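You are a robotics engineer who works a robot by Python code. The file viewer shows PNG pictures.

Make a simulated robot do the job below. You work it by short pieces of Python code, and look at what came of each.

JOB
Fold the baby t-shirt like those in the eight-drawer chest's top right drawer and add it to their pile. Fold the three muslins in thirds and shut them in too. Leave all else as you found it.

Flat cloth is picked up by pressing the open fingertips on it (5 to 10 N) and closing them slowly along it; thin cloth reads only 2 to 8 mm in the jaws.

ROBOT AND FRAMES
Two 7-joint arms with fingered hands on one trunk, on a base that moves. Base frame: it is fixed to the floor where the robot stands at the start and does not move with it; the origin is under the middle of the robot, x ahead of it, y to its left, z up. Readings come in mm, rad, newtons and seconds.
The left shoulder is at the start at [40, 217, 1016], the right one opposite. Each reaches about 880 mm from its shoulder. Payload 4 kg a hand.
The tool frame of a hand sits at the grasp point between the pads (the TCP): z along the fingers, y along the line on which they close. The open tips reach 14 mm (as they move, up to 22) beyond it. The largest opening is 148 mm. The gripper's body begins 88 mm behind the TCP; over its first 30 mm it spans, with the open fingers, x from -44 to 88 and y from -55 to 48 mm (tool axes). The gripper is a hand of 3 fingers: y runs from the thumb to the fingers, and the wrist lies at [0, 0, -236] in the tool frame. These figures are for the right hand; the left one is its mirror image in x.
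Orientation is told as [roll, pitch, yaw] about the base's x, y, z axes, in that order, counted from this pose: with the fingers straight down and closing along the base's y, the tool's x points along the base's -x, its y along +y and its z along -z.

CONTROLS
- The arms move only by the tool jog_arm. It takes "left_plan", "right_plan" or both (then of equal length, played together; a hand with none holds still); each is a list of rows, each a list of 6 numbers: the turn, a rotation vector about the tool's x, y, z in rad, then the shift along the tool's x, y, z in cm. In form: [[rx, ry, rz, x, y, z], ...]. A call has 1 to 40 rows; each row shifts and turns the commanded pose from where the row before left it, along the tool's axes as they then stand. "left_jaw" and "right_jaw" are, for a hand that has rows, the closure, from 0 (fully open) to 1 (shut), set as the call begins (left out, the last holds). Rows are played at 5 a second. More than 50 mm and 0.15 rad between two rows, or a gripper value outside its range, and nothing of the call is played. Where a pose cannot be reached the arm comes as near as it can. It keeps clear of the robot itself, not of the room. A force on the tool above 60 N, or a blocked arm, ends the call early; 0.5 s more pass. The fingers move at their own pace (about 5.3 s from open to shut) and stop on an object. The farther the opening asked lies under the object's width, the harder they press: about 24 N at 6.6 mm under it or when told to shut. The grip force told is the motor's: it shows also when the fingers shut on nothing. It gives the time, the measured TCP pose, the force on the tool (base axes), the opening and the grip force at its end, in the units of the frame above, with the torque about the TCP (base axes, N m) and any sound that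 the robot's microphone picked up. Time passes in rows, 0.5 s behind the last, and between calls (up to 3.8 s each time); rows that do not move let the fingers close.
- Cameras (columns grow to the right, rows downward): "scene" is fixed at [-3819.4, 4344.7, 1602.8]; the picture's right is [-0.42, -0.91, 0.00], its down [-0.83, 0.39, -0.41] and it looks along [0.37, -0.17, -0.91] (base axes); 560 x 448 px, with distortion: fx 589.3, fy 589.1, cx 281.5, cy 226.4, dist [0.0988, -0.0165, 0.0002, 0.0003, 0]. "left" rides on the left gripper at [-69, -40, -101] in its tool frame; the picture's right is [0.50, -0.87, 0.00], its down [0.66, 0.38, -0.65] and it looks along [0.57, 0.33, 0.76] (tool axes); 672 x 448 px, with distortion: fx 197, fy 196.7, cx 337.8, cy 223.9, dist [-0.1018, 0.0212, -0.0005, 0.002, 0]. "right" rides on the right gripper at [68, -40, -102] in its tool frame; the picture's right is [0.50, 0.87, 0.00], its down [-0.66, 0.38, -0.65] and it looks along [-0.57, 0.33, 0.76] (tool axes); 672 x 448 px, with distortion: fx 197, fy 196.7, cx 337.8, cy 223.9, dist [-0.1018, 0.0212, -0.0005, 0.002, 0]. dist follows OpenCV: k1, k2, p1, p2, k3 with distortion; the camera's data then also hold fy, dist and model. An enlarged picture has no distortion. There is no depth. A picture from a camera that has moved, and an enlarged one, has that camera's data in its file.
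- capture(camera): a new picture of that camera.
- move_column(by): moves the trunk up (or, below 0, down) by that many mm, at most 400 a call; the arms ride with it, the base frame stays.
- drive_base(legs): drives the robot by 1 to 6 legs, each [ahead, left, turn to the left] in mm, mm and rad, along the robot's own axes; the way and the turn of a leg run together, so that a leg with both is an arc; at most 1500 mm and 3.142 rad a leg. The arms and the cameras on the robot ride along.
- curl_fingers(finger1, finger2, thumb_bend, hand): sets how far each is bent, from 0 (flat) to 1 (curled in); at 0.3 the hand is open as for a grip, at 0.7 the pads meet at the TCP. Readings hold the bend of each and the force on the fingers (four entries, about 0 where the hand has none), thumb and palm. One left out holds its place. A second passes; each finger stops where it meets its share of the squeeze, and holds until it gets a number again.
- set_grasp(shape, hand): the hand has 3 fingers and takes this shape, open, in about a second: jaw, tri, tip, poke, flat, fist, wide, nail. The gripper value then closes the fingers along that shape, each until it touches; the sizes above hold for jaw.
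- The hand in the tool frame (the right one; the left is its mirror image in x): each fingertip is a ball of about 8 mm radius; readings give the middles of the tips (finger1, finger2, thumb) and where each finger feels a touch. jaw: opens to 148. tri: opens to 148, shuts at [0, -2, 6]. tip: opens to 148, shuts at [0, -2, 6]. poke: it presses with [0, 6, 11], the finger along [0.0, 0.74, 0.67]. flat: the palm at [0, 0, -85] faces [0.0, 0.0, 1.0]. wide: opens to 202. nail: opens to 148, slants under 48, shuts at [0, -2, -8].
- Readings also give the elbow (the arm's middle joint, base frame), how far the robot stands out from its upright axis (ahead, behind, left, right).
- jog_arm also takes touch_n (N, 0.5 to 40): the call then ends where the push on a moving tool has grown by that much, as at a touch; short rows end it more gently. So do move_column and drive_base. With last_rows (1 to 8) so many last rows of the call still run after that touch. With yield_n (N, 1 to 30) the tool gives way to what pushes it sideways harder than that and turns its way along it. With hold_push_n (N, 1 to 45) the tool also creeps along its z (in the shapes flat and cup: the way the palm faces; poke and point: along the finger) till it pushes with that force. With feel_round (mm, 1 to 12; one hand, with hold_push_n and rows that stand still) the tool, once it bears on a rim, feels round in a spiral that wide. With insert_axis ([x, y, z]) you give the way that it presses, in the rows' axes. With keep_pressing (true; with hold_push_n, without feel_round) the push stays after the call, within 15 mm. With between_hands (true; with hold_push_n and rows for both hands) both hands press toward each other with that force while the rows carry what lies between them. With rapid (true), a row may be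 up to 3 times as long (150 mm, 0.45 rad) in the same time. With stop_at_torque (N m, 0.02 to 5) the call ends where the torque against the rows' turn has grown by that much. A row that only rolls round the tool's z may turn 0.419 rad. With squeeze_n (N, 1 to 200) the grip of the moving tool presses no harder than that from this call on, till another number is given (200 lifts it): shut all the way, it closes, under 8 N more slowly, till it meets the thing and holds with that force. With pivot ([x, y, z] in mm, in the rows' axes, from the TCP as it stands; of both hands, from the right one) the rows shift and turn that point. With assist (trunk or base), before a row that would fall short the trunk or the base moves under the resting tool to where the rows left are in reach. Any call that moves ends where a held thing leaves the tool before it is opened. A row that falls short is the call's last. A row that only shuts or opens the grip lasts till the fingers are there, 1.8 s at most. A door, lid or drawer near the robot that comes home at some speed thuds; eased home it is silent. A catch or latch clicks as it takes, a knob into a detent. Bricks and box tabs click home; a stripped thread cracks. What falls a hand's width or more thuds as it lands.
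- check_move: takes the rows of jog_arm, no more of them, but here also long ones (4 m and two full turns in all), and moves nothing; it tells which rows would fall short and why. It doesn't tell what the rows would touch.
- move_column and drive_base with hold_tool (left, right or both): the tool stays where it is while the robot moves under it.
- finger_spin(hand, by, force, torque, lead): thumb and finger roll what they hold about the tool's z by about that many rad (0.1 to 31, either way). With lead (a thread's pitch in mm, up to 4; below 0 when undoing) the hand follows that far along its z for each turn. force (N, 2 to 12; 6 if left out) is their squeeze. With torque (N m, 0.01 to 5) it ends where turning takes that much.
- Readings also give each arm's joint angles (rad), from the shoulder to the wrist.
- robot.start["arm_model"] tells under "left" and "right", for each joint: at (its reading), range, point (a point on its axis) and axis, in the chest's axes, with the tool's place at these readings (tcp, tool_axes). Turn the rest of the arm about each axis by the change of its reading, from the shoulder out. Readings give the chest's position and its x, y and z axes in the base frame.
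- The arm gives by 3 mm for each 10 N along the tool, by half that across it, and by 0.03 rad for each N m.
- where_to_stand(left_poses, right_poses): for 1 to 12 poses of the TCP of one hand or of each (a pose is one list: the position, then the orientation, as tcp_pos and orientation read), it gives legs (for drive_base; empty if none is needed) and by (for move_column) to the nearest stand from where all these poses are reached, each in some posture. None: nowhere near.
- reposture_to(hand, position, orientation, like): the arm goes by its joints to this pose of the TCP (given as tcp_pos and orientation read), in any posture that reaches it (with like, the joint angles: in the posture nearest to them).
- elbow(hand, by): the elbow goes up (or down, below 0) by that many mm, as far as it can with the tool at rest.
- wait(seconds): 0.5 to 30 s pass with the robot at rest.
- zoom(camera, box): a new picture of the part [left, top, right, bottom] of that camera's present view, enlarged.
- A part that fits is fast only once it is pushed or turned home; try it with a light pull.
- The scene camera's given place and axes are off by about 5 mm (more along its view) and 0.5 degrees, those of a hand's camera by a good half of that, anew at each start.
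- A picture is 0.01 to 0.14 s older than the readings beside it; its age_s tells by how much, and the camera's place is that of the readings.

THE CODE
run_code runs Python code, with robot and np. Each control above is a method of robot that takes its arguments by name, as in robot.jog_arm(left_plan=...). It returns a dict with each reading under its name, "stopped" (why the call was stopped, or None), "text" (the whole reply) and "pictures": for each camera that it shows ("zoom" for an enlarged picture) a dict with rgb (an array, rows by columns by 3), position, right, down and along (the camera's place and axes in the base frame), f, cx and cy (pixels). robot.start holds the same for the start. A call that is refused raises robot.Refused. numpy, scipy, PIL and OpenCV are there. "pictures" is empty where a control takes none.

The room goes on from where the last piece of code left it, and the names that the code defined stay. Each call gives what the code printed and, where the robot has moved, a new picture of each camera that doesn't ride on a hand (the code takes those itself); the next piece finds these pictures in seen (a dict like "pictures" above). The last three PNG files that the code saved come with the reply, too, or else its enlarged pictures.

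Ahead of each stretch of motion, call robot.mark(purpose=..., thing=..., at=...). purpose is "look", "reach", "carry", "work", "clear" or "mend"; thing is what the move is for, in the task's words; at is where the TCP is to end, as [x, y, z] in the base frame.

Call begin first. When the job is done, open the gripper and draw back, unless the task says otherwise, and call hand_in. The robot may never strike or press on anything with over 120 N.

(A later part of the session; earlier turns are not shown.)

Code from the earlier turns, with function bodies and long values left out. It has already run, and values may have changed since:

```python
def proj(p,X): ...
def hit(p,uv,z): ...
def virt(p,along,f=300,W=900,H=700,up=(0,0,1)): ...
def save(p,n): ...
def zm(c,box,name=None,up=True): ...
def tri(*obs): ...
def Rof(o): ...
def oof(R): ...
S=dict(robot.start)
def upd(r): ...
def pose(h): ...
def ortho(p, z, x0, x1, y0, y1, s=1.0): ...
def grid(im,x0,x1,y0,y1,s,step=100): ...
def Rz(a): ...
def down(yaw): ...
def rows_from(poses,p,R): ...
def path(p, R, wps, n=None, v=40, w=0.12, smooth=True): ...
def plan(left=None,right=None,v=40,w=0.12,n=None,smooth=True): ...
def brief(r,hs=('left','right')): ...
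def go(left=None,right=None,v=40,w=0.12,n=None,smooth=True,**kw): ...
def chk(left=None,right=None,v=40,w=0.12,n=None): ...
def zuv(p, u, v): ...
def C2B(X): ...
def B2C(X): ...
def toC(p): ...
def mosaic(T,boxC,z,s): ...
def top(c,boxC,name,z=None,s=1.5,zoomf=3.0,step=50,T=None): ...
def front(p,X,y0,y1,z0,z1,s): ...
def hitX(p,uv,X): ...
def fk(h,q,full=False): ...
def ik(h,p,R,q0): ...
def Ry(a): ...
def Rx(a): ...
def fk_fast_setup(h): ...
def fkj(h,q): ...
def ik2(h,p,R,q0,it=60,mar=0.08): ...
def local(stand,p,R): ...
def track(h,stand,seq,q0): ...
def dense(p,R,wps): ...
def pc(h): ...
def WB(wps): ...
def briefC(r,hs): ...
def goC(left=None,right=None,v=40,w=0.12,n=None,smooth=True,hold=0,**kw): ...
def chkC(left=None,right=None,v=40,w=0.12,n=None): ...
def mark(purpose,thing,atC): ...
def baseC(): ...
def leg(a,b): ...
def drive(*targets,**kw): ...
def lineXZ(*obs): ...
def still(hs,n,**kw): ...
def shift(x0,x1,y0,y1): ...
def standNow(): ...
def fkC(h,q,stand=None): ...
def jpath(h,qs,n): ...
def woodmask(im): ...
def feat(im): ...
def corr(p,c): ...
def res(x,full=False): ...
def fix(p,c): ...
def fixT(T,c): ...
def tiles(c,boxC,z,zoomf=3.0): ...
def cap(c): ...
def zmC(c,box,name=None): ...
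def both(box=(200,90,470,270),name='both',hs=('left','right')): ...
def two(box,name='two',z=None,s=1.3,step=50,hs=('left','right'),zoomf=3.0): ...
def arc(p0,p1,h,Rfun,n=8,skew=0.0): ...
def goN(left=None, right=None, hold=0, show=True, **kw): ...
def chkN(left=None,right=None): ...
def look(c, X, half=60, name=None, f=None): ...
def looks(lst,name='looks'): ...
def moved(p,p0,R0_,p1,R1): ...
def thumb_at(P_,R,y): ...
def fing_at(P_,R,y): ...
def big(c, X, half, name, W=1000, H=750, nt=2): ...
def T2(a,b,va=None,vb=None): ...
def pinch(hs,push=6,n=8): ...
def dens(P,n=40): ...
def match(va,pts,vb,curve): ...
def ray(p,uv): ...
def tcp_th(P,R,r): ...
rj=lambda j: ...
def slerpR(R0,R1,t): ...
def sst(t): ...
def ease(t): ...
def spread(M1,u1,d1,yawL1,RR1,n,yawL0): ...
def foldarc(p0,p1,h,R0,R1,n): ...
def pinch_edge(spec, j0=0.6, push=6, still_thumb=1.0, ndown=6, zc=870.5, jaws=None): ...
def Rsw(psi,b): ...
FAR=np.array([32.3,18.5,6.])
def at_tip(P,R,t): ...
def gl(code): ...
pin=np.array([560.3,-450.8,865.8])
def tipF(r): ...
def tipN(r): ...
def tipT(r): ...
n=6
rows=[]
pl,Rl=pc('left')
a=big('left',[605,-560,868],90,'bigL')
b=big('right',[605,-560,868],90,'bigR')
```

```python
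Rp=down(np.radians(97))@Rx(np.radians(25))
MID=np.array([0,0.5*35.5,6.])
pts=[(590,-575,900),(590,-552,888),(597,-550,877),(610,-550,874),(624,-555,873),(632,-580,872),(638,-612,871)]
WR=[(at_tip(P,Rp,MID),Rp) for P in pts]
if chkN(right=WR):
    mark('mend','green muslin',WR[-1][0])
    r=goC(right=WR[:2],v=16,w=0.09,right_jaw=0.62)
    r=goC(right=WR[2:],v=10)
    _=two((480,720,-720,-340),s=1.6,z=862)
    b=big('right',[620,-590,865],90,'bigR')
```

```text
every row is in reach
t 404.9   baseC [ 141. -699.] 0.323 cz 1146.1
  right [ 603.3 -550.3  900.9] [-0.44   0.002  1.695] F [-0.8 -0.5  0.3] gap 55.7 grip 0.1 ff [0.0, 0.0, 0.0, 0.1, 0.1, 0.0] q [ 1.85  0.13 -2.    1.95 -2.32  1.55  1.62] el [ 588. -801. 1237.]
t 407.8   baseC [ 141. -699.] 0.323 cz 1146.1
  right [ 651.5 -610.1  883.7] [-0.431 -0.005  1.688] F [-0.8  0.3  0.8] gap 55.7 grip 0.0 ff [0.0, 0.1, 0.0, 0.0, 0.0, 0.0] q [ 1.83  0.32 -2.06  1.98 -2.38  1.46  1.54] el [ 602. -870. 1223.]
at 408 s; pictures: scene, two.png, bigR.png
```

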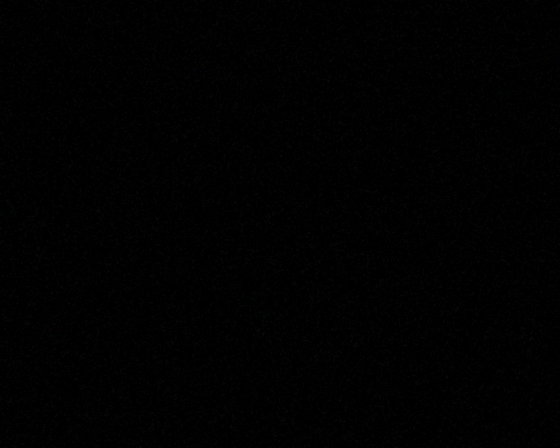

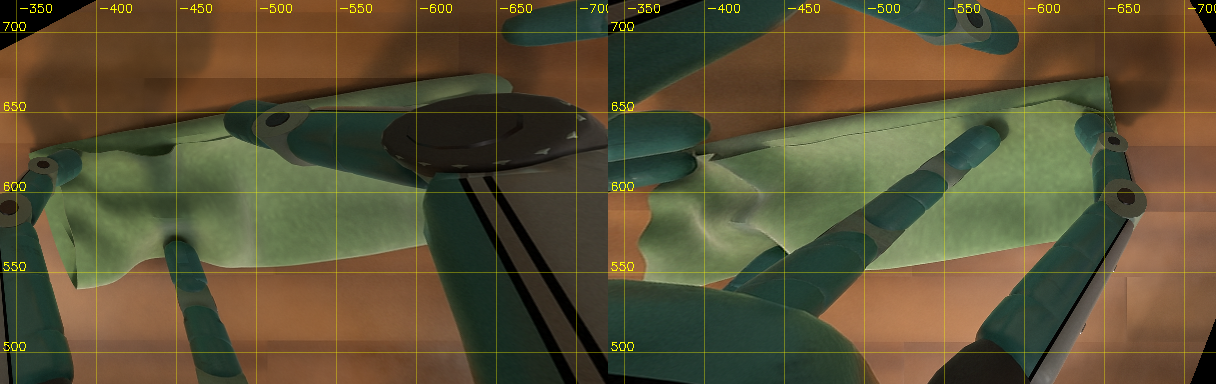

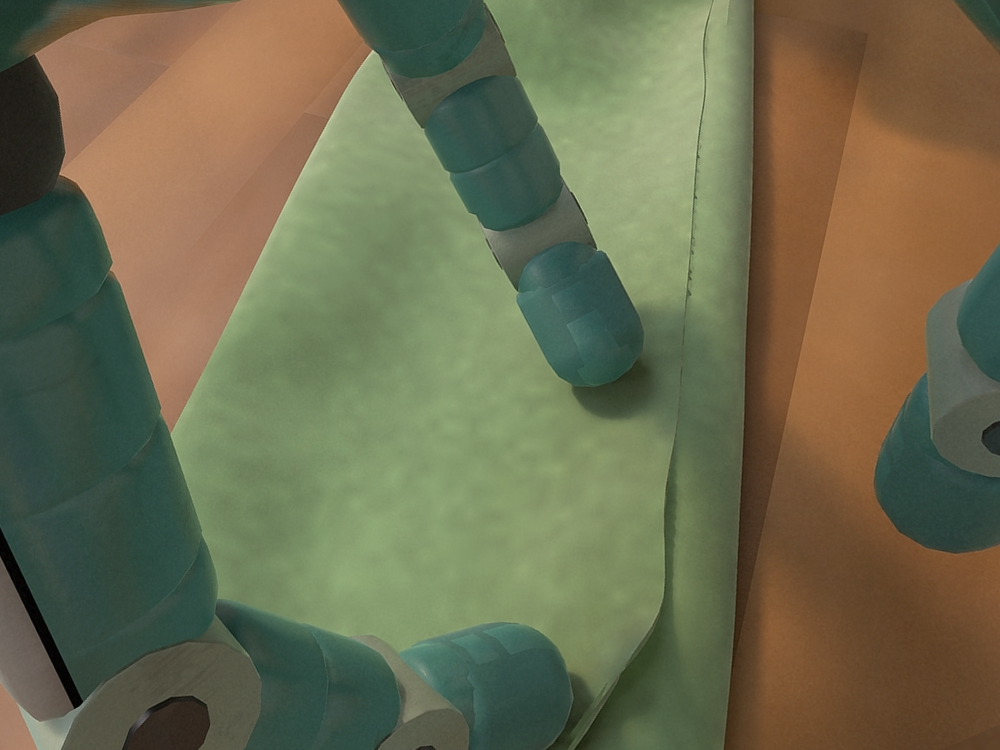

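```python
pl,Rl=pc('left');pr,Rr=pc('right')
RLe=down(np.radians(9));RRe=down(np.radians(189))
r_=rj(0.6)
WL=[(pl+[0,0,22],Rl),(tcp_th((595,-425,915),RLe,r_),slerpR(Rl,RLe,0.75)),(tcp_th((590,-414,900),RLe,r_),RLe)]
WR=[(pr+[0,0,22],Rr),(tcp_th((625,-600,915),RRe,r_),slerpR(Rr,RRe,0.75)),(tcp_th((619,-616,900),RRe,r_),RRe)]
if chkN(left=WL,right=WR):
    mark('reach','green muslin',WR[-1][0])
    r=goC(left=WL,right=WR,v=18,w=0.125,left_jaw=0.6,right_jaw=0.6)
    _=two((480,720,-720,-320),s=1.55,z=860)
    _=both(box=(170,60,500,280))
```

```text
every row is in reach
t 411.5   baseC [ 141. -699.] 0.323 cz 1146.7
  left [ 584.2 -377.9  903.8] [ 0.005 -0.004  0.159] F [-0.1  0.   0.2] gap 59.2 grip 0.1 ff [0.0, 0.0, 0.0, 0.0, 0.0, 0.0] q [ 1.81  0.55 -1.96  1.67 -1.85  1.54 -1.13] el [ 359. -222. 1213.]
  right [ 625.6 -653.3  905.7] [ 0.003  0.    -2.978] F [-0.5 -0.2  1.1] gap 59.2 grip 0.1 ff [0.1, 0.0, 0.0, 0.1, 0.0, 0.0] q [ 1.96  0.41 -2.14  1.83 -1.68  1.31 -0.52] el [ 592. -907. 1262.]
at 411 s; pictures: scene, two.png, both.png
```

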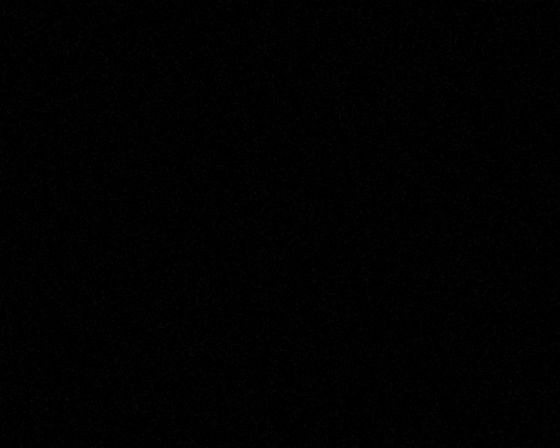

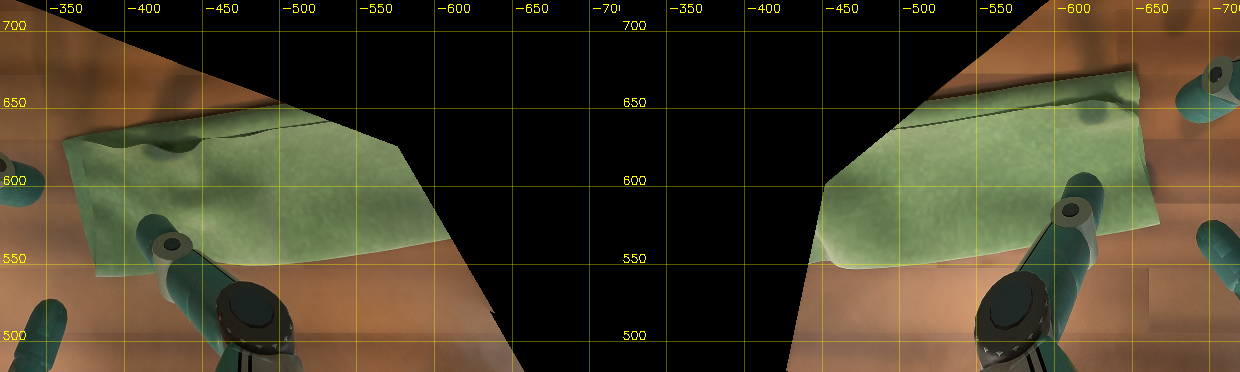

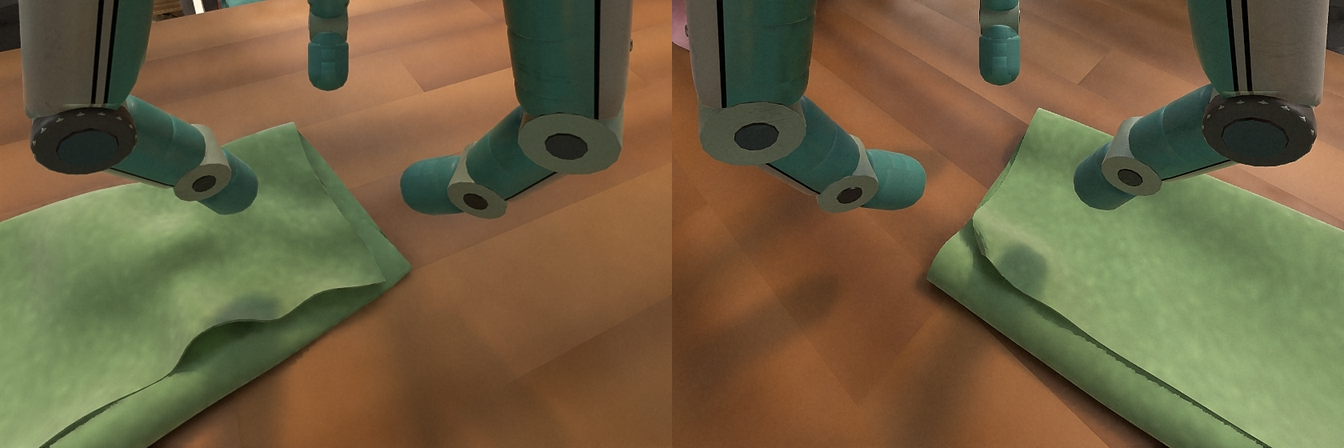

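```python
RLe=down(np.radians(11));RRe=down(np.radians(188))
r=pinch_edge({'left':((592.5,-416),RLe),'right':((619,-614),RRe)},ndown=6,still_thumb=1.0,zc=871.5)
_=both()
_=two((480,720,-720,-320),s=1.55,z=860)
```

```text
t 413.1   baseC [ 141. -699.] 0.323 cz 1146.9
  left [ 585.5 -379.7  871.5] [0.003 0.002 0.187] F [-0.1 -0.2  0.3] gap 59.2 grip 0.1 ff [0.0, 0.0, 0.0, 0.0, 0.1, 0.0] q [ 1.74  0.54 -1.96  1.65 -1.88  1.49 -1.07] el [ 365. -224. 1193.]
  right [ 623.9 -650.6  871.7] [ 2.000e-03  2.000e-03 -3.005e+00] F [-0.3 -0.3  1. ] gap 59.2 grip 0.0 ff [0.0, 0.0, 0.2, 0.0, 0.0, 0.0] q [ 1.9   0.39 -2.17  1.83 -1.71  1.24 -0.44] el [ 598. -897. 1243.]
t 413.8   baseC [ 141. -699.] 0.323 cz 1147.0
  left [ 585.4 -380.   870.6] [-0.003 -0.002  0.187] F [0.2 0.  5.4] gap 59.5 grip 0.3 ff [0.0, 0.1, 0.0, 0.1, 0.1, 0.0] q [ 1.74  0.54 -1.96  1.65 -1.88  1.49 -1.07] el [ 365. -223. 1191.]
  right [ 623.8 -650.3  870.3] [-3.000e-03  4.000e-03 -3.005e+00] F [-0.2 -0.3  5.7] gap 59.5 grip 0.0 ff [0.1, 1.8, 0.0, 0.1, 0.1, 0.1] q [ 1.89  0.39 -2.17  1.82 -1.72  1.23 -0.44] el [ 598. -898. 1241.]
  >> left_mean force: [0.06, 0.17, 3.01]
  >> right_mean force: [-0.28, -0.12, 2.7]
  >> right_touch: [-, [-33.4, 17.5, 14.8], -]
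t 416.8   baseC [ 141. -699.] 0.323 cz 1146.9
  left [ 591.3 -407.1  871.4] [0.002 0.003 0.195] F [-0.2  1.6  7.1] gap 6.7 grip 23.9 ff [0.1, 0.0, 0.0, 0.0, 0.0, 0.0] q [ 1.73  0.48 -1.95  1.64 -1.88  1.5  -1.02] el [ 380. -240. 1191.]
  right [ 620.5 -622.   871. ] [ 0.000e+00 -2.000e-03 -3.005e+00] F [-1.3 -0.4  7.5] gap 5.1 grip 24.5 ff [0.1, 0.0, 0.0, 0.0, 0.1, 0.0] q [ 1.87  0.32 -2.14  1.76 -1.69  1.25 -0.44] el [ 599. -871. 1238.]
at 417 s; pictures: scene, both.png, two.png
```

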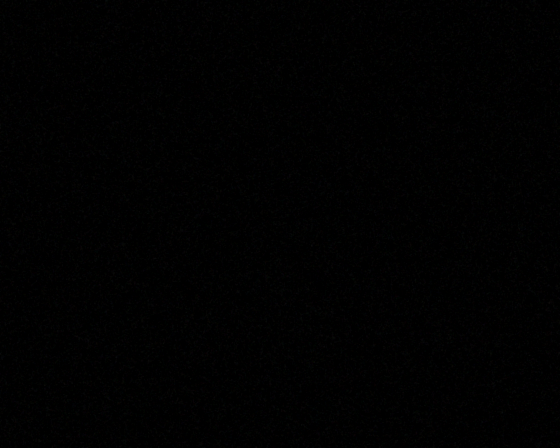

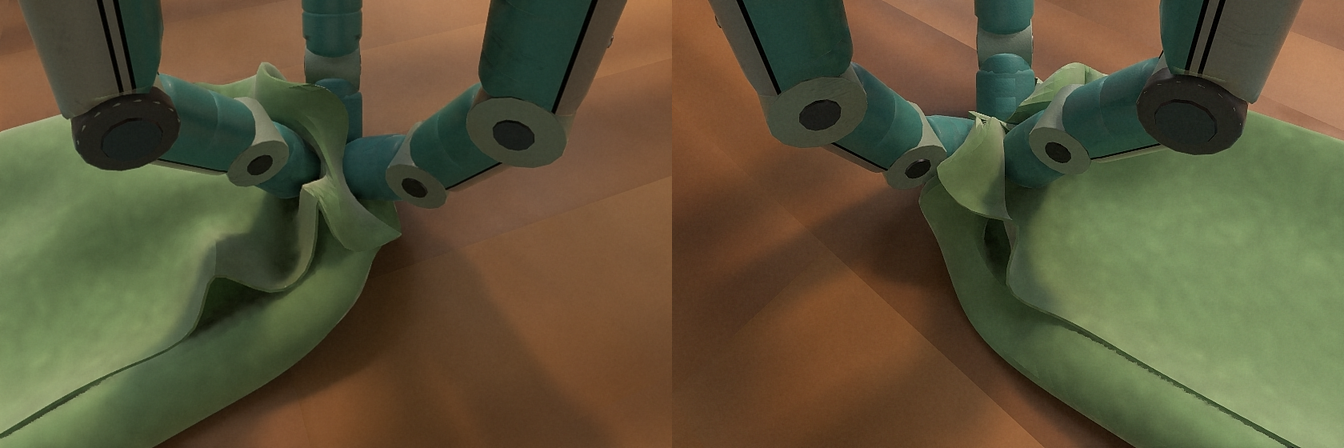

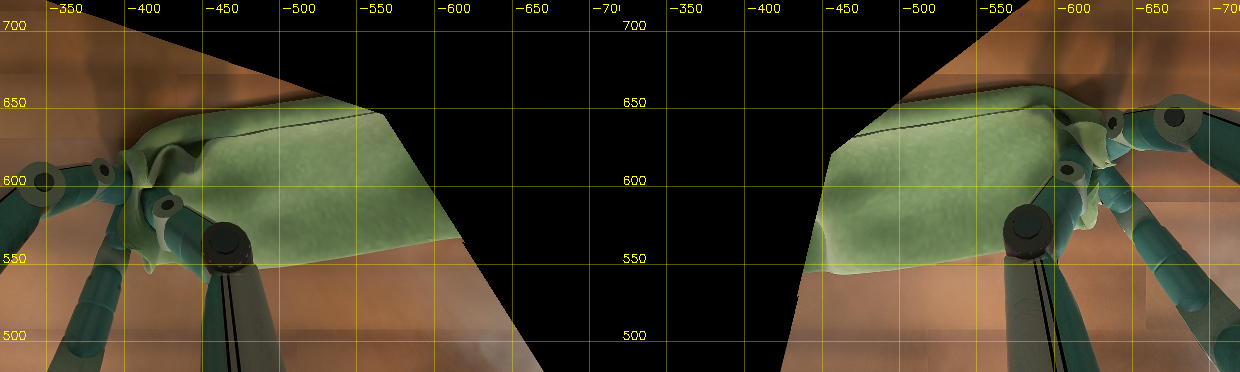

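```python
print(standNow())
def RLd(lean=0,side=12): return Rx(np.radians(side))@Ry(np.radians(lean))@down(np.pi/2)
def RRd(lean=25,side=12): return Rx(np.radians(side))@Ry(-np.radians(lean))@down(1.5*np.pi)
print(RRd()[:,2],RLd(5)[:,2])
st=standNow()
for stand in [(130,-715,1.4),(135,-700,1.3),(135,-700,1.2)]:
  for cz in (1147,1080):
    sd=tuple(stand)+(cz,)
    for h,p_,R_ in [('left',[180,-160,686],RLd()),('right',[397,-160,688],RRd()),('left',[160,-165,950],RLd()),('right',[365,-165,950],RRd(8))]:
        o=ik2(h,*local(sd,np.array(p_,float),R_),np.array(S[h+'_joint angles']))
        print(sd,h,p_,[np.round(x,2) for x in o] if isinstance(o,tuple) else o)
```

```text
,
       [ 35.3 , 217.1 ,   0.9 ],
       [135.08, 251.84,  30.01],
       [379.04, 305.68,  91.84],
       [433.95, 230.7 ,  79.28],
       [490.74,  55.67,  36.58],
       [502.01,  57.58, -17.22]])]
(130, -715, 1.4, 1147) right [365, -165, 950] [array([ 2.03,  0.34, -2.22,  1.59, -1.74,  1.3 , -0.97]), np.float64(0.0), array([[  35.3 , -145.9 ,    1.1 ],
       [  35.3 , -216.  ,    1.1 ],
       [ 127.81, -252.35,   47.38],
       [ 358.78, -314.5 ,  142.34],
       [ 428.05, -256.77,  116.22],
       [ 520.61, -114.09,   34.24],
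       [ 533.07, -119.65,  -19.05]])]
(130, -715, 1.4, 1080) left [180, -160, 686] [array([ 1.48,  0.22, -1.97,  1.46, -2.22,  1.33, -0.41]), np.float64(0.01), array([[  35.3 ,  146.9 ,    0.9 ],
       [  35.31,  217.1 ,    0.9 ],
       [ 141.92,  240.6 ,   -8.81],
       [ 395.39,  268.39,  -43.63],
       [ 447.98,  200.77,  -81.81],
       [ 499.1 ,   36.8 , -160.44],
       [ 510.37,   38.71, -214.24]])]
(130, -715, 1.4, 1080) right [397, -160, 688] [array([ 1.68,  0.1 , -2.48,  1.37, -2.01,  1.2 , -0.65]), np.float64(0.28), array([[  35.3 , -145.9 ,    1.1 ],
       [  35.29, -216.  ,    1.1 ],
       [ 143.74, -226.6 ,   13.18],
       [ 400.98, -232.87,   17.83],
       [ 459.42, -187.74,  -40.13],
       [ 523.44,  -78.29, -180.02],
       [ 537.6 ,  -99.39, -228.8 ]])]
(130, -715, 1.4, 1080) left [160, -165, 950] [array([ 1.97,  0.32, -1.85,  1.61, -1.9 ,  1.66, -0.66]), np.float64(0.01), array([[ 35.3 , 146.9 ,   0.9 ],
       [ 35.3 , 217.1 ,   0.9 ],
       [131.09, 251.4 ,  41.6 ],
       [366.01, 303.89, 132.67],
       [424.06, 230.26, 130.89],
       [490.77,  55.65, 103.56],
       [502.05,  57.57,  49.76]])]
(130, -715, 1.4, 1080) right [365, -165, 950] [array([ 2.14,  0.34, -2.19,  1.55, -1.66,  1.41, -1.1 ]), np.float64(0.02), array([[  35.3 , -145.9 ,    1.1 ],
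       [  35.31, -216.  ,    1.1 ],
       [ 122.21, -252.44,   57.14],
       [ 341.2 , -314.25,  177.37],
       [ 414.56, -257.3 ,  163.64],
       [ 520.59, -114.1 ,  101.23],
       [ 533.06, -119.66,   47.95]])]
(135, -700, 1.3, 1147) left [180, -160, 686] [array([ 1.35,  0.33, -2.01,  1.51, -2.35,  1.25, -0.25]), np.float64(0.13), array([[  35.3 ,  146.9 ,    0.9 ],
       [  35.32,  217.1 ,    0.9 ],
       [ 136.8 ,  252.24,  -20.95],
       [ 379.33,  308.43,  -86.2 ],
       [ 429.25,  245.63, -134.76],
       [ 477.03,   88.08, -227.37],
       [ 488.05,   91.1 , -281.17]])]
(135, -700, 1.3, 1147) right [397, -160, 688] [array([ 1.5 , -0.05, -2.49,  1.17, -2.04,  1.16, -0.67]), np.float64(0.1), array([[  35.3 , -145.9 ,    1.1 ],
       [  35.29, -216.  ,    1.1 ],
       [ 144.56, -210.51,   -5.88],
       [ 396.85, -179.34,  -46.01],
       [ 453.44, -133.5 , -105.25],
       [ 512.99,  -24.03, -247.08],
       [ 529.17,  -43.61, -295.87]])]
(135, -700, 1.3, 1147) left [160, -165, 950] [array([ 1.88,  0.47, -1.9 ,  1.82, -2.03,  1.59, -0.44]), np.float64(0.06), array([[ 35.3 , 146.9 ,   0.9 ],
       [ 35.3 , 217.1 ,   0.9 ],
       [128.26, 266.79,  30.9 ],
       [360.29, 357.32,  95.72],
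       [413.78, 281.64,  81.38],
       [466.9 , 105.98,  36.58],
       [477.93, 109.01, -17.22]])]
(135, -700, 1.3, 1147) right [365, -165, 950] [array([ 2.01,  0.23, -2.18,  1.55, -1.72,  1.3 , -0.99]), np.float64(0.0), array([[  35.3 , -145.9 ,    1.1 ],
       [  35.3 , -216.  ,    1.1 ],
       [ 131.76, -240.63,   47.03],
       [ 369.07, -273.94,  140.85],
       [ 433.19, -210.24,  115.46],
       [ 513.57,  -59.94,   34.24],
       [ 526.52,  -64.23,  -19.05]])]
(135, -700, 1.3, 1080) left [180, -160, 686] [array([ 1.49,  0.36, -2.  ,  1.64, -2.29,  1.34, -0.27]), np.float64(0.01), array([[  35.3 ,  146.9 ,    0.9 ],
       [  35.31,  217.1 ,    0.9 ],
       [ 137.47,  256.03,   -6.75],
       [ 384.52,  321.23,  -37.62],
       [ 433.57,  252.77,  -78.88],
       [ 477.11,   88.04, -160.44],
       [ 488.13,   91.07, -214.24]])]
(135, -700, 1.3, 1080) right [397, -160, 688] [array([ 1.66, -0.02, -2.46,  1.33, -2.  ,  1.21, -0.68]), np.float64(0.22), array([[  35.3 , -145.9 ,    1.1 ],
       [  35.29, -216.  ,    1.1 ],
       [ 144.38, -214.28,   11.88],
       [ 400.69, -191.22,   13.62],
       [ 456.04, -140.4 ,  -42.65],
       [ 512.85,  -24.02, -180.04],
       [ 529.04,  -43.6 , -228.82]])]
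(135, -700, 1.3, 1080) left [160, -165, 950] [array([ 2.  ,  0.47, -1.86,  1.78, -1.93,  1.68, -0.55]), np.float64(0.01), array([[ 35.3 , 146.9 ,   0.9 ],
       [ 35.29, 217.1 ,   0.9 ],
       [124.06, 266.48,  42.05],
       [346.44, 355.93, 135.74],
       [403.35, 281.45, 132.67],
       [466.94, 105.98, 103.56],
       [477.96, 109.01,  49.76]])]
(135, -700, 1.3, 1080) right [365, -165, 950] [array([ 2.12,  0.23, -2.14,  1.51, -1.64,  1.41, -1.12]), np.float64(0.02), array([[  35.3 , -145.9 ,    1.1 ],
       [  35.31, -216.  ,    1.1 ],
       [ 126.21, -241.06,   57.04],
       [ 351.64, -274.79,  176.51],
       [ 419.84, -211.65,  163.3 ],
       [ 513.55,  -59.95,  101.23],
       [ 526.51,  -64.24,   47.94]])]
(135, -700, 1.2, 1147) left [180, -160, 686] [array([ 1.36,  0.45, -2.02,  1.61, -2.4 ,  1.26, -0.17]), np.float64(0.35), array([[  35.3 ,  146.9 ,    0.9 ],
       [  35.32,  217.1 ,    0.9 ],
       [ 131.7 ,  265.11,  -19.48],
       [ 365.43,  352.73,  -82.18],
       [ 415.67,  291.82, -132.77],
       [ 465.54,  136.12, -227.4 ],
       [ 476.21,  140.24, -281.2 ]])]
(135, -700, 1.2, 1147) right [397, -160, 688] [array([ 1.47, -0.17, -2.48,  1.03, -1.99,  1.16, -0.79]), np.float64(0.18), array([[  35.3 , -145.9 ,    1.1 ],
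       [  35.29, -216.  ,    1.1 ],
       [ 142.79, -197.45,   -9.74],
       [ 387.89, -135.86,  -58.37],
       [ 446.96,  -86.78, -112.36],
       [ 512.69,   28.02, -247.08],
       [ 530.76,   10.16, -295.86]])]
(135, -700, 1.2, 1147) left [160, -165, 950] [array([ 1.9 ,  0.6 , -1.92,  1.92, -2.05,  1.61, -0.39]), np.float64(0.3), array([[ 35.3 , 146.9 ,   0.9 ],
       [ 35.3 , 217.1 ,   0.9 ],
       [120.65, 279.07,  30.67],
       [338.16, 400.32,  95.65],
       [394.39, 326.72,  80.96],
       [453.74, 152.97,  36.56],
       [464.45, 157.06, -17.23]])]
(135, -700, 1.2, 1147) right [365, -165, 950] [array([ 1.98,  0.1 , -2.14,  1.44, -1.69,  1.31, -1.07]), np.float64(0.02), array([[  35.3 , -145.9 ,    1.1 ],
       [  35.3 , -216.  ,    1.1 ],
       [ 135.22, -227.33,   44.77],
       [ 377.1 , -228.47,  132.67],
       [ 439.57, -162.01,  110.47],
       [ 516.94,   -7.58,   34.23],
       [ 530.26,  -10.55,  -19.05]])]
(135, -700, 1.2, 1080) left [180, -160, 686] [array([ 1.5 ,  0.49, -2.01,  1.73, -2.33,  1.35, -0.19]), np.float64(0.02), array([[  35.3 ,  146.9 ,    0.9 ],
       [  35.31,  217.1 ,    0.9 ],
       [ 131.71,  268.82,   -5.6 ],
       [ 368.49,  365.49,  -34.35],
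       [ 418.73,  299.  ,  -77.35],
       [ 465.89,  136.03, -160.43],
       [ 476.55,  140.15, -214.23]])]
(135, -700, 1.2, 1080) right [397, -160, 688] [array([ 1.63, -0.13, -2.44,  1.2 , -1.96,  1.22, -0.79]), np.float64(0.01), array([[  35.3 , -145.9 ,    1.1 ],
       [  35.29, -216.  ,    1.1 ],
       [ 143.74, -201.56,    8.24],
       [ 395.48, -148.5 ,    1.74],
       [ 452.19,  -94.09,  -49.61],
       [ 512.83,   28.15, -180.09],
       [ 530.9 ,   10.29, -228.88]])]
(135, -700, 1.2, 1080) left [160, -165, 950] [array([ 2.03,  0.6 , -1.89,  1.87, -1.95,  1.71, -0.5 ]), np.float64(0.02), array([[ 35.3 , 146.9 ,   0.9 ],
       [ 35.29, 217.1 ,   0.9 ],
       [116.46, 278.57,  41.45],
       [324.26, 398.28, 134.85],
       [383.95, 326.01, 131.85],
       [453.97, 152.86, 103.56],
       [464.64, 156.98,  49.76]])]
(135, -700, 1.2, 1080) right [365, -165, 950] [array([ 2.08,  0.11, -2.1 ,  1.4 , -1.62,  1.42, -1.2 ]), np.float64(0.27), array([[  35.3 , -145.9 ,    1.1 ],
       [  35.31, -216.  ,    1.1 ],
       [ 130.01, -227.77,   55.07],
       [ 360.8 , -229.34,  168.92],
       [ 426.93, -163.5 ,  158.62],
       [ 516.7 ,   -7.6 ,  101.31],
       [ 530.04,  -10.59,   48.04]])]
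at 417 s; pictures: none, as the robot has not moved
```

```python
STD=(135,-712,1.3)
def pre_drive(p,R,st1):
    b0=baseC();dh=st1[2]-b0[2];Q=Rz(-dh)
    q=Q@(np.array(p,float)-[st1[0],st1[1],0])+[b0[0],b0[1],0]
    return q,Q@R
def pair_rows(pl1,Rl1,pr1,Rr1,n,lift_first=0.0,dmax=None):
    pl,Rl=pc('left');pr,Rr=pc('right');L_=[];R_=[]
    for i in range(1,n+1):
        t=ease(i/n);th=ease(max(0,(i/n-lift_first)/(1-lift_first)))
        a_=pl+(np.array(pl1)-pl)*th;b_=pr+(np.array(pr1)-pr)*th
        a_[2]=pl[2]+(pl1[2]-pl[2])*t;b_[2]=pr[2]+(pr1[2]-pr[2])*t
        L_.append((a_,slerpR(Rl,Rl1,th)));R_.append((b_,slerpR(Rr,Rr1,th)))
    return L_,R_
ql,Ql=pre_drive([163,-168,955],RLd(0,6),STD);qr,Qr=pre_drive([374,-168,955],RRd(8,6),STD)
print(ql,qr)
L,Rr_=pair_rows(ql,Ql,qr,Qr,10,0.15)
if chkN(left=L,right=Rr_):
    mark('carry','green muslin',[397,-160,688])
    r=goN(left=L,right=Rr_)
    _=both(box=(150,20,520,270))
```

```text
[ 607.95435764 -417.448377    955.        ] [ 726.01129016 -592.32993888  955.        ]
every row is in reach
t 419.6   baseC [ 141. -699.] 0.323 cz 1146.9
  left [ 607.7 -418.   952. ] [ 0.    -0.101  0.593] F [ 0.4  0.2 -0.9] gap 6.4 grip 24.1 ff [0.0, 0.0, 0.0, 0.0, 0.0, 0.1] q [ 1.87  0.46 -1.88  1.68 -1.91  1.62 -0.6 ] el [ 377. -250. 1239.]
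  right [ 725.6 -592.2  952.9] [ 0.147  0.101 -2.546] F [-1.3  0.2  1.3] gap 5.1 grip 23.9 ff [0.1, 0.0, 0.0, 0.0, 0.0, 0.0] q [ 1.98  0.18 -2.18  1.37 -1.63  1.43 -1.22] el [ 579. -824. 1278.]
at 420 s; pictures: scene, both.png
```

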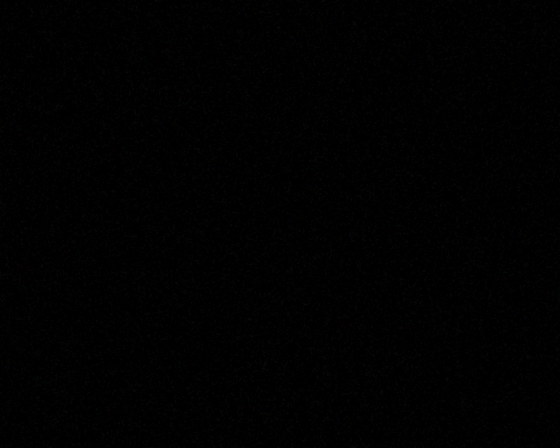

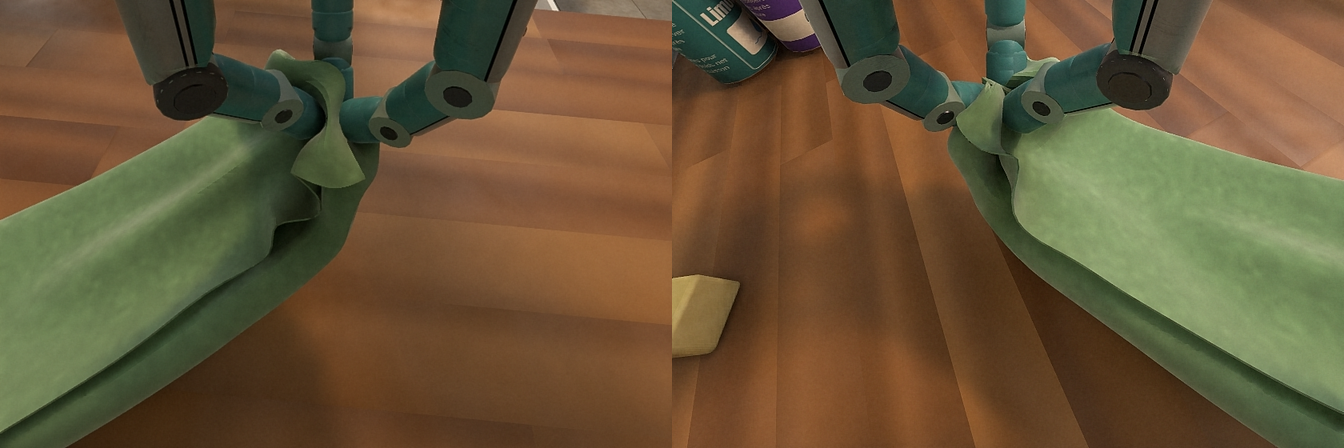

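```python
r=drive(STD)
print(baseC());print(pc('left')[0],pc('right')[0])
_=two((90,480,-440,-30),s=1.45,z=750,name='two')
```

```text
[[-14.7   -4.75   0.98]]
t 422.7   baseC [ 130. -712.] 1.302 cz 1146.9
  left [ 157.5 -166.3  951.9] [-0.002 -0.101  1.574] F [ 0.2  0.2 -0.3] gap 6.4 grip 23.9 ff [0.0, 0.0, 0.0, 0.0, 0.1, 0.1] q [ 1.87  0.46 -1.88  1.68 -1.91  1.62 -0.6 ] el [-110. -264. 1238.]
  right [ 367.4 -165.1  953.3] [ 0.148  0.103 -1.564] F [-0.2 -0.7  1. ] gap 4.8 grip 24.1 ff [0.0, 0.1, 0.0, 0.0, 0.1, 0.0] q [ 1.98  0.18 -2.18  1.37 -1.63  1.43 -1.22] el [ 480. -414. 1278.]
[ 130.06873556 -711.57935189    1.302     ]
[ 157.4612428  -166.28868578  951.9       ] [ 367.43465728 -165.06999313  953.3       ]
at 423 s; pictures: scene, two.png
```

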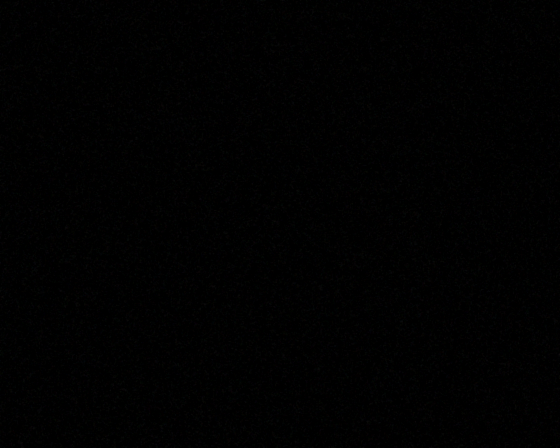

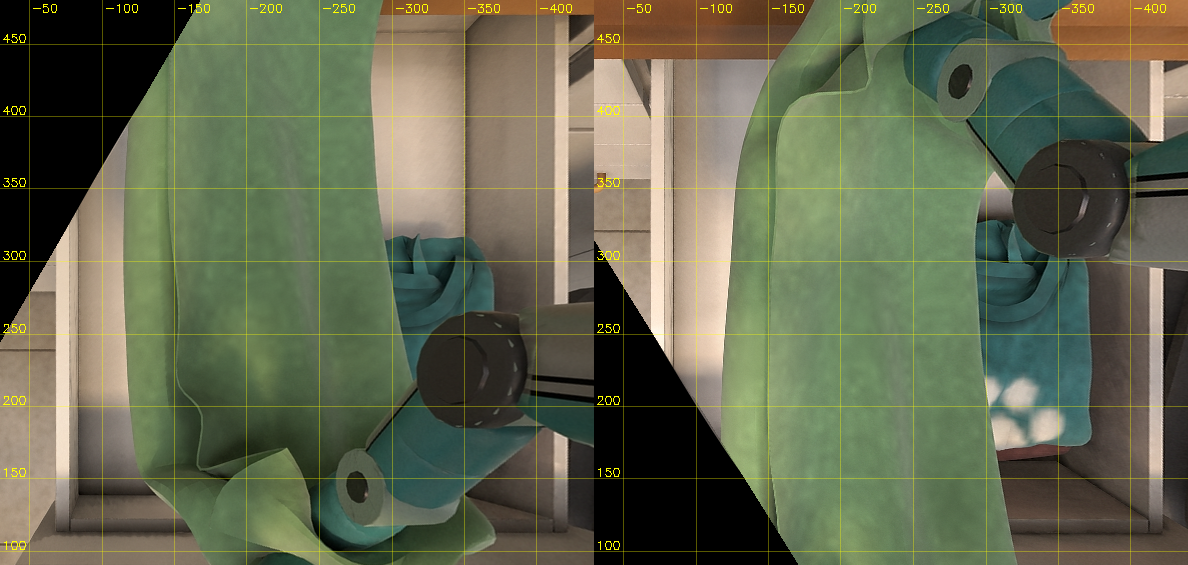

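```python
WL=[([174,-162,850],RLd(0,9)),([179,-159,770],RLd(0,12)),([181,-158,702],RLd(0,12))]
WR=[([364,-162,850],RRd(15,9)),([366,-159,770],RRd(23,12)),([393,-158,705],RRd(26,12))]
c=chkC(left=WL,right=WR,v=22)
if 'every row' in c['text']:
    r=goC(left=WL,right=WR,v=22,touch_n=None) if False else goC(left=WL,right=WR,v=22)
    _=both(box=(130,0,540,275))
    _=two((90,480,-300,-30),s=1.6,z=675,name='two')
```

```text
every row is in reach
t 426.8   baseC [ 130. -711.] 1.3 cz 1148.1
  left [ 181.4 -157.7  701.8] [ 0.    -0.208  1.569] F [ 0.3 -0.1  0.3] gap 6.4 grip 23.8 ff [0.0, 0.0, 0.1, 0.1, 0.1, 0.0] q [ 1.39  0.32 -2.01  1.47 -2.3   1.25 -0.3 ] el [ -59. -258. 1073.]
  right [ 394.1 -158.7  704.2] [ 0.454  0.213 -1.571] F [-0.4 -1.   0.8] gap 4.8 grip 24.4 ff [0.0, 0.1, 0.1, 0.0, 0.1, 0.0] q [ 1.44  0.02 -2.25  1.13 -2.27  1.37 -0.83] el [ 431. -381. 1083.]
at 427 s; pictures: scene, both.png, two.png
```

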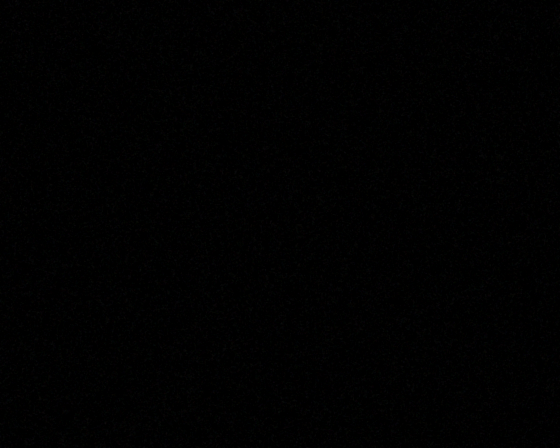

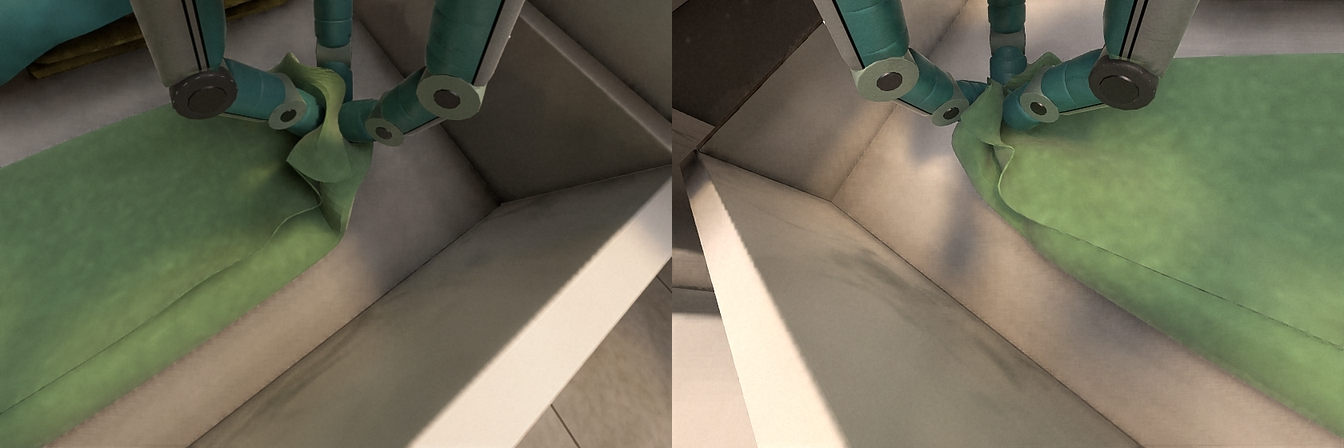

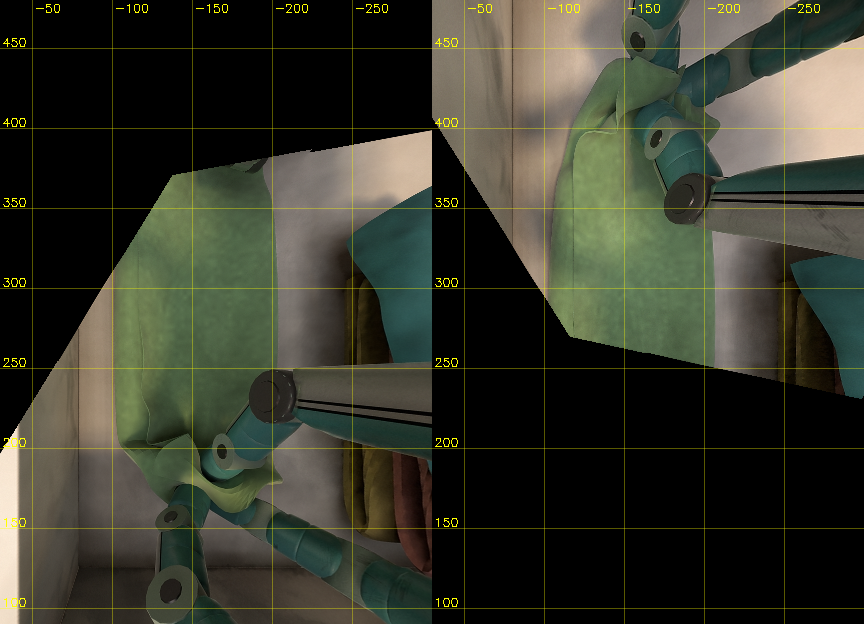

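```python
n=8;pl,Rl=pc('left');pr,Rr=pc('right')
L=[(pl+(np.array([183,-156,682])-pl)*(i/n),slerpR(Rl,RLd(0,0),min(1,i/5))) for i in range(1,n+1)]
Rr_=[(pr+(np.array([399,-157,696])-pr)*min(1,i/5),slerpR(Rr,RRd(28,15),min(1,i/5))) for i in range(1,n+1)]
if chkN(left=L+[(np.array([195,-156,686.]),RLd(0,0))],right=Rr_+[(np.array([425,-157,697.]),RRd(33,18))]):
    r=goN(left=L,right=Rr_,touch_n=4)
    _=both(box=(170,40,500,260))
```

```text
every row is in reach
t 428.8 STOP: stopped in row 7 (left hand): the force on the tool changed by as much as was asked; the commanded pose now lies on the row's line, as far along as the tool got baseC [ 130. -711.] 1.3 cz 1148.1
  left [ 181.9 -155.5  690.9] [0.002 0.    1.574] F [0.4 0.2 1.3] gap 6.4 grip 24.0 ff [0.0, 0.0, 0.0, 0.0, 0.1, 0.1] q [ 1.35  0.28 -1.95  1.23 -2.    1.29 -0.65] el [ -44. -262. 1060.]
  right [ 398.3 -157.1  696.3] [ 0.482  0.257 -1.576] F [-0.6 -0.9  2.4] gap 4.8 grip 23.8 ff [0.0, 0.1, 0.0, 0.0, 0.0, 0.0] q [ 1.42  0.01 -2.28  1.13 -2.32  1.37 -0.75] el [ 428. -382. 1076.]
  >> stopped in row 7 (left hand): the force on the tool changed by as much as was asked; the commanded pose now lies on the row's line, as far along as the tool got
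at 429 s; pictures: scene, both.png
```

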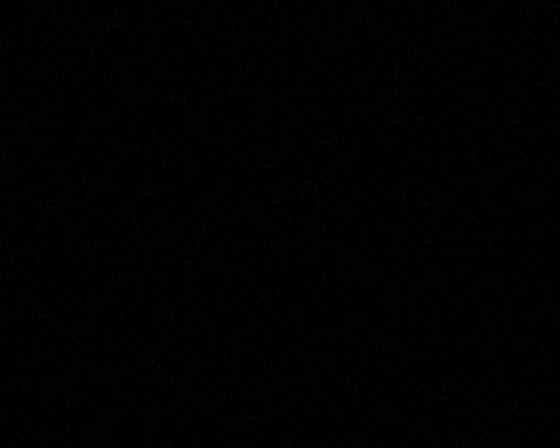

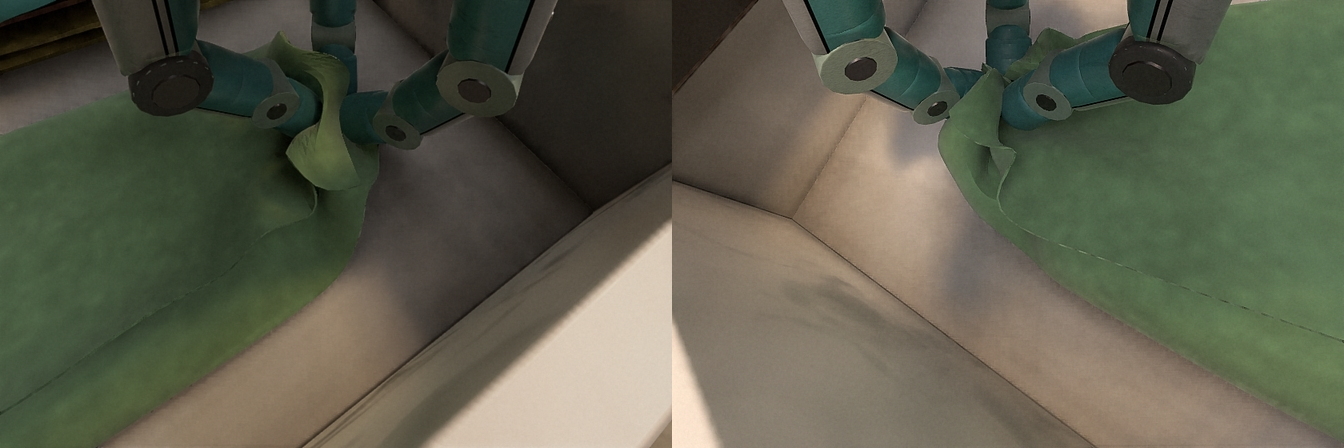

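```python
n=8;pl,Rl=pc('left');pr,Rr=pc('right')
L=[(pl+np.array([13,0,-1.2])*(i/n),RLd(0,0)) for i in range(1,n+1)]
Rr_=[(pr+(np.array([425,-157,702])-pr)*np.array([i/n,i/n,min(1,i/3)]),slerpR(Rr,RRd(33,16),i/n)) for i in range(1,n+1)]
mark('clear','green muslin',L[-1][0])
r=goN(left=L,right=Rr_,left_jaw=0.68)
_=both(box=(170,40,500,260))
_=two((110,480,-260,-60),s=1.8,z=678,name='two')
```

```text
t 430.9   baseC [ 130. -711.] 1.3 cz 1148.1
  left [ 194.  -157.   689.4] [0.002 0.    1.574] F [ 0.2  0.6 -0.2] gap 48.3 grip 0.0 ff [0.0, 0.1, 0.0, 0.1, 0.0, 0.0] q [ 1.35  0.25 -1.94  1.19 -2.    1.29 -0.65] el [ -33. -263. 1058.]
  right [ 425.3 -156.8  701.9] [ 0.574  0.281 -1.576] F [-1.1 -1.2  0.7] gap 4.8 grip 23.8 ff [0.0, 0.0, 0.1, 0.1, 0.0, 0.0] q [ 1.44  0.   -2.33  1.12 -2.36  1.41 -0.72] el [ 428. -381. 1078.]
at 431 s; pictures: scene, both.png, two.png
```

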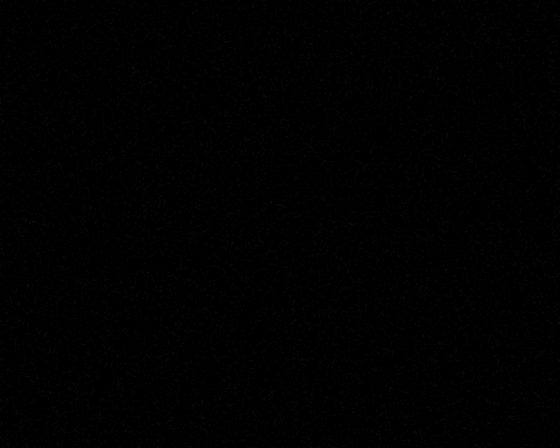

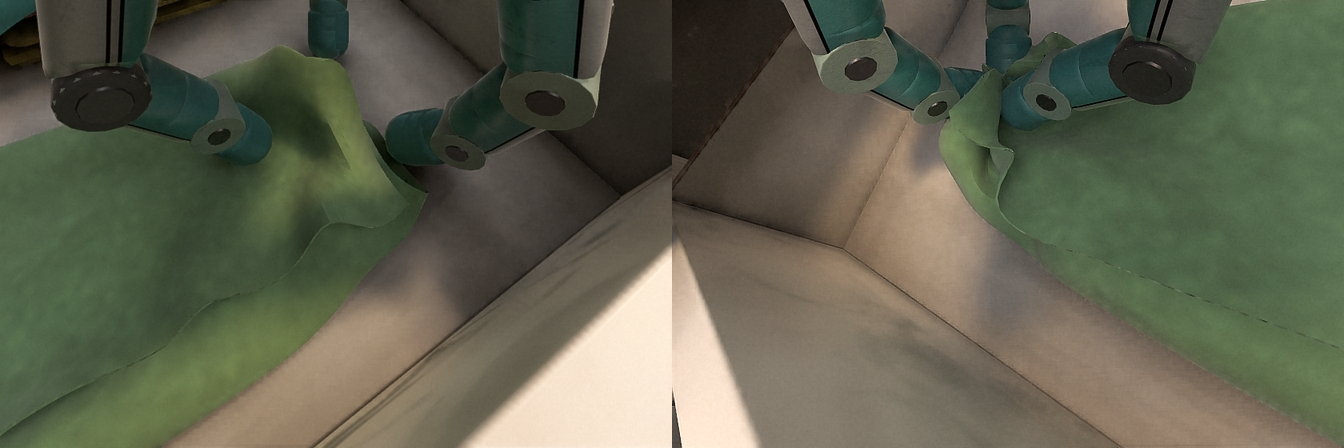

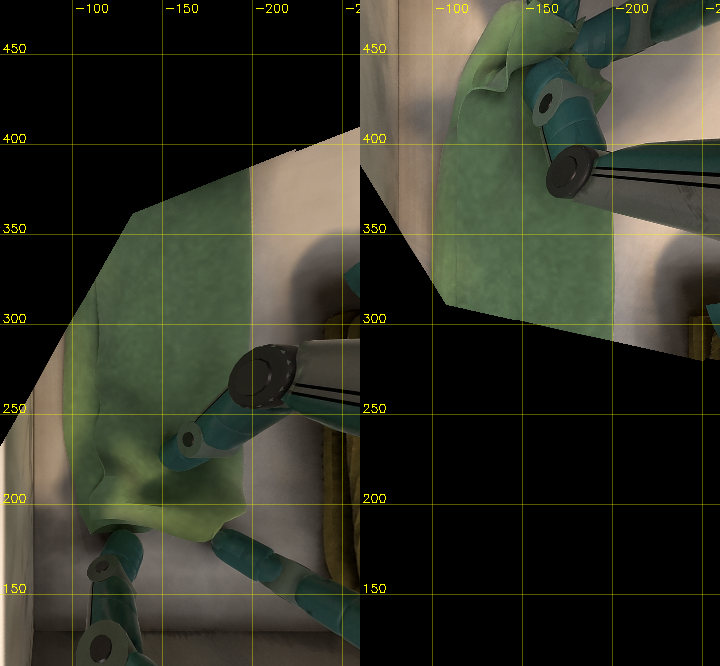

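```python
n=8;pl,Rl=pc('left');pr,Rr=pc('right')
L=[(pl+np.array([0,0,70])*ease(i/n),RLd(0,0)) for i in range(1,n+1)]
Rr_=[(pr+np.array([3,0,11])*(i/n),RRd(33,16)) for i in range(1,n+1)]
r=goN(left=L,right=Rr_,right_jaw=0.7)
_=both(box=(170,40,500,260))
_=two((110,520,-260,-60),s=1.7,z=678,name='two')
```

```text
t 433.4   baseC [ 130. -711.] 1.3 cz 1148.1
  left [ 193.6 -156.6  759.1] [0.002 0.    1.566] F [ 0.2  0.  -0.3] gap 48.0 grip 0.0 ff [0.0, 0.1, 0.0, 0.0, 0.0, 0.0] q [ 1.48  0.3  -1.93  1.34 -1.96  1.39 -0.64] el [ -48. -253. 1106.]
  right [ 427.5 -157.   712.4] [ 0.586  0.281 -1.566] F [-3.6 -1.7 -2.7] gap 45.4 grip 0.1 ff [0.1, 0.0, 0.1, 0.0, 0.0, 3.9] q [ 1.46  0.01 -2.34  1.16 -2.37  1.42 -0.72] el [ 431. -379. 1088.]
at 433 s; pictures: scene, both.png, two.png
```

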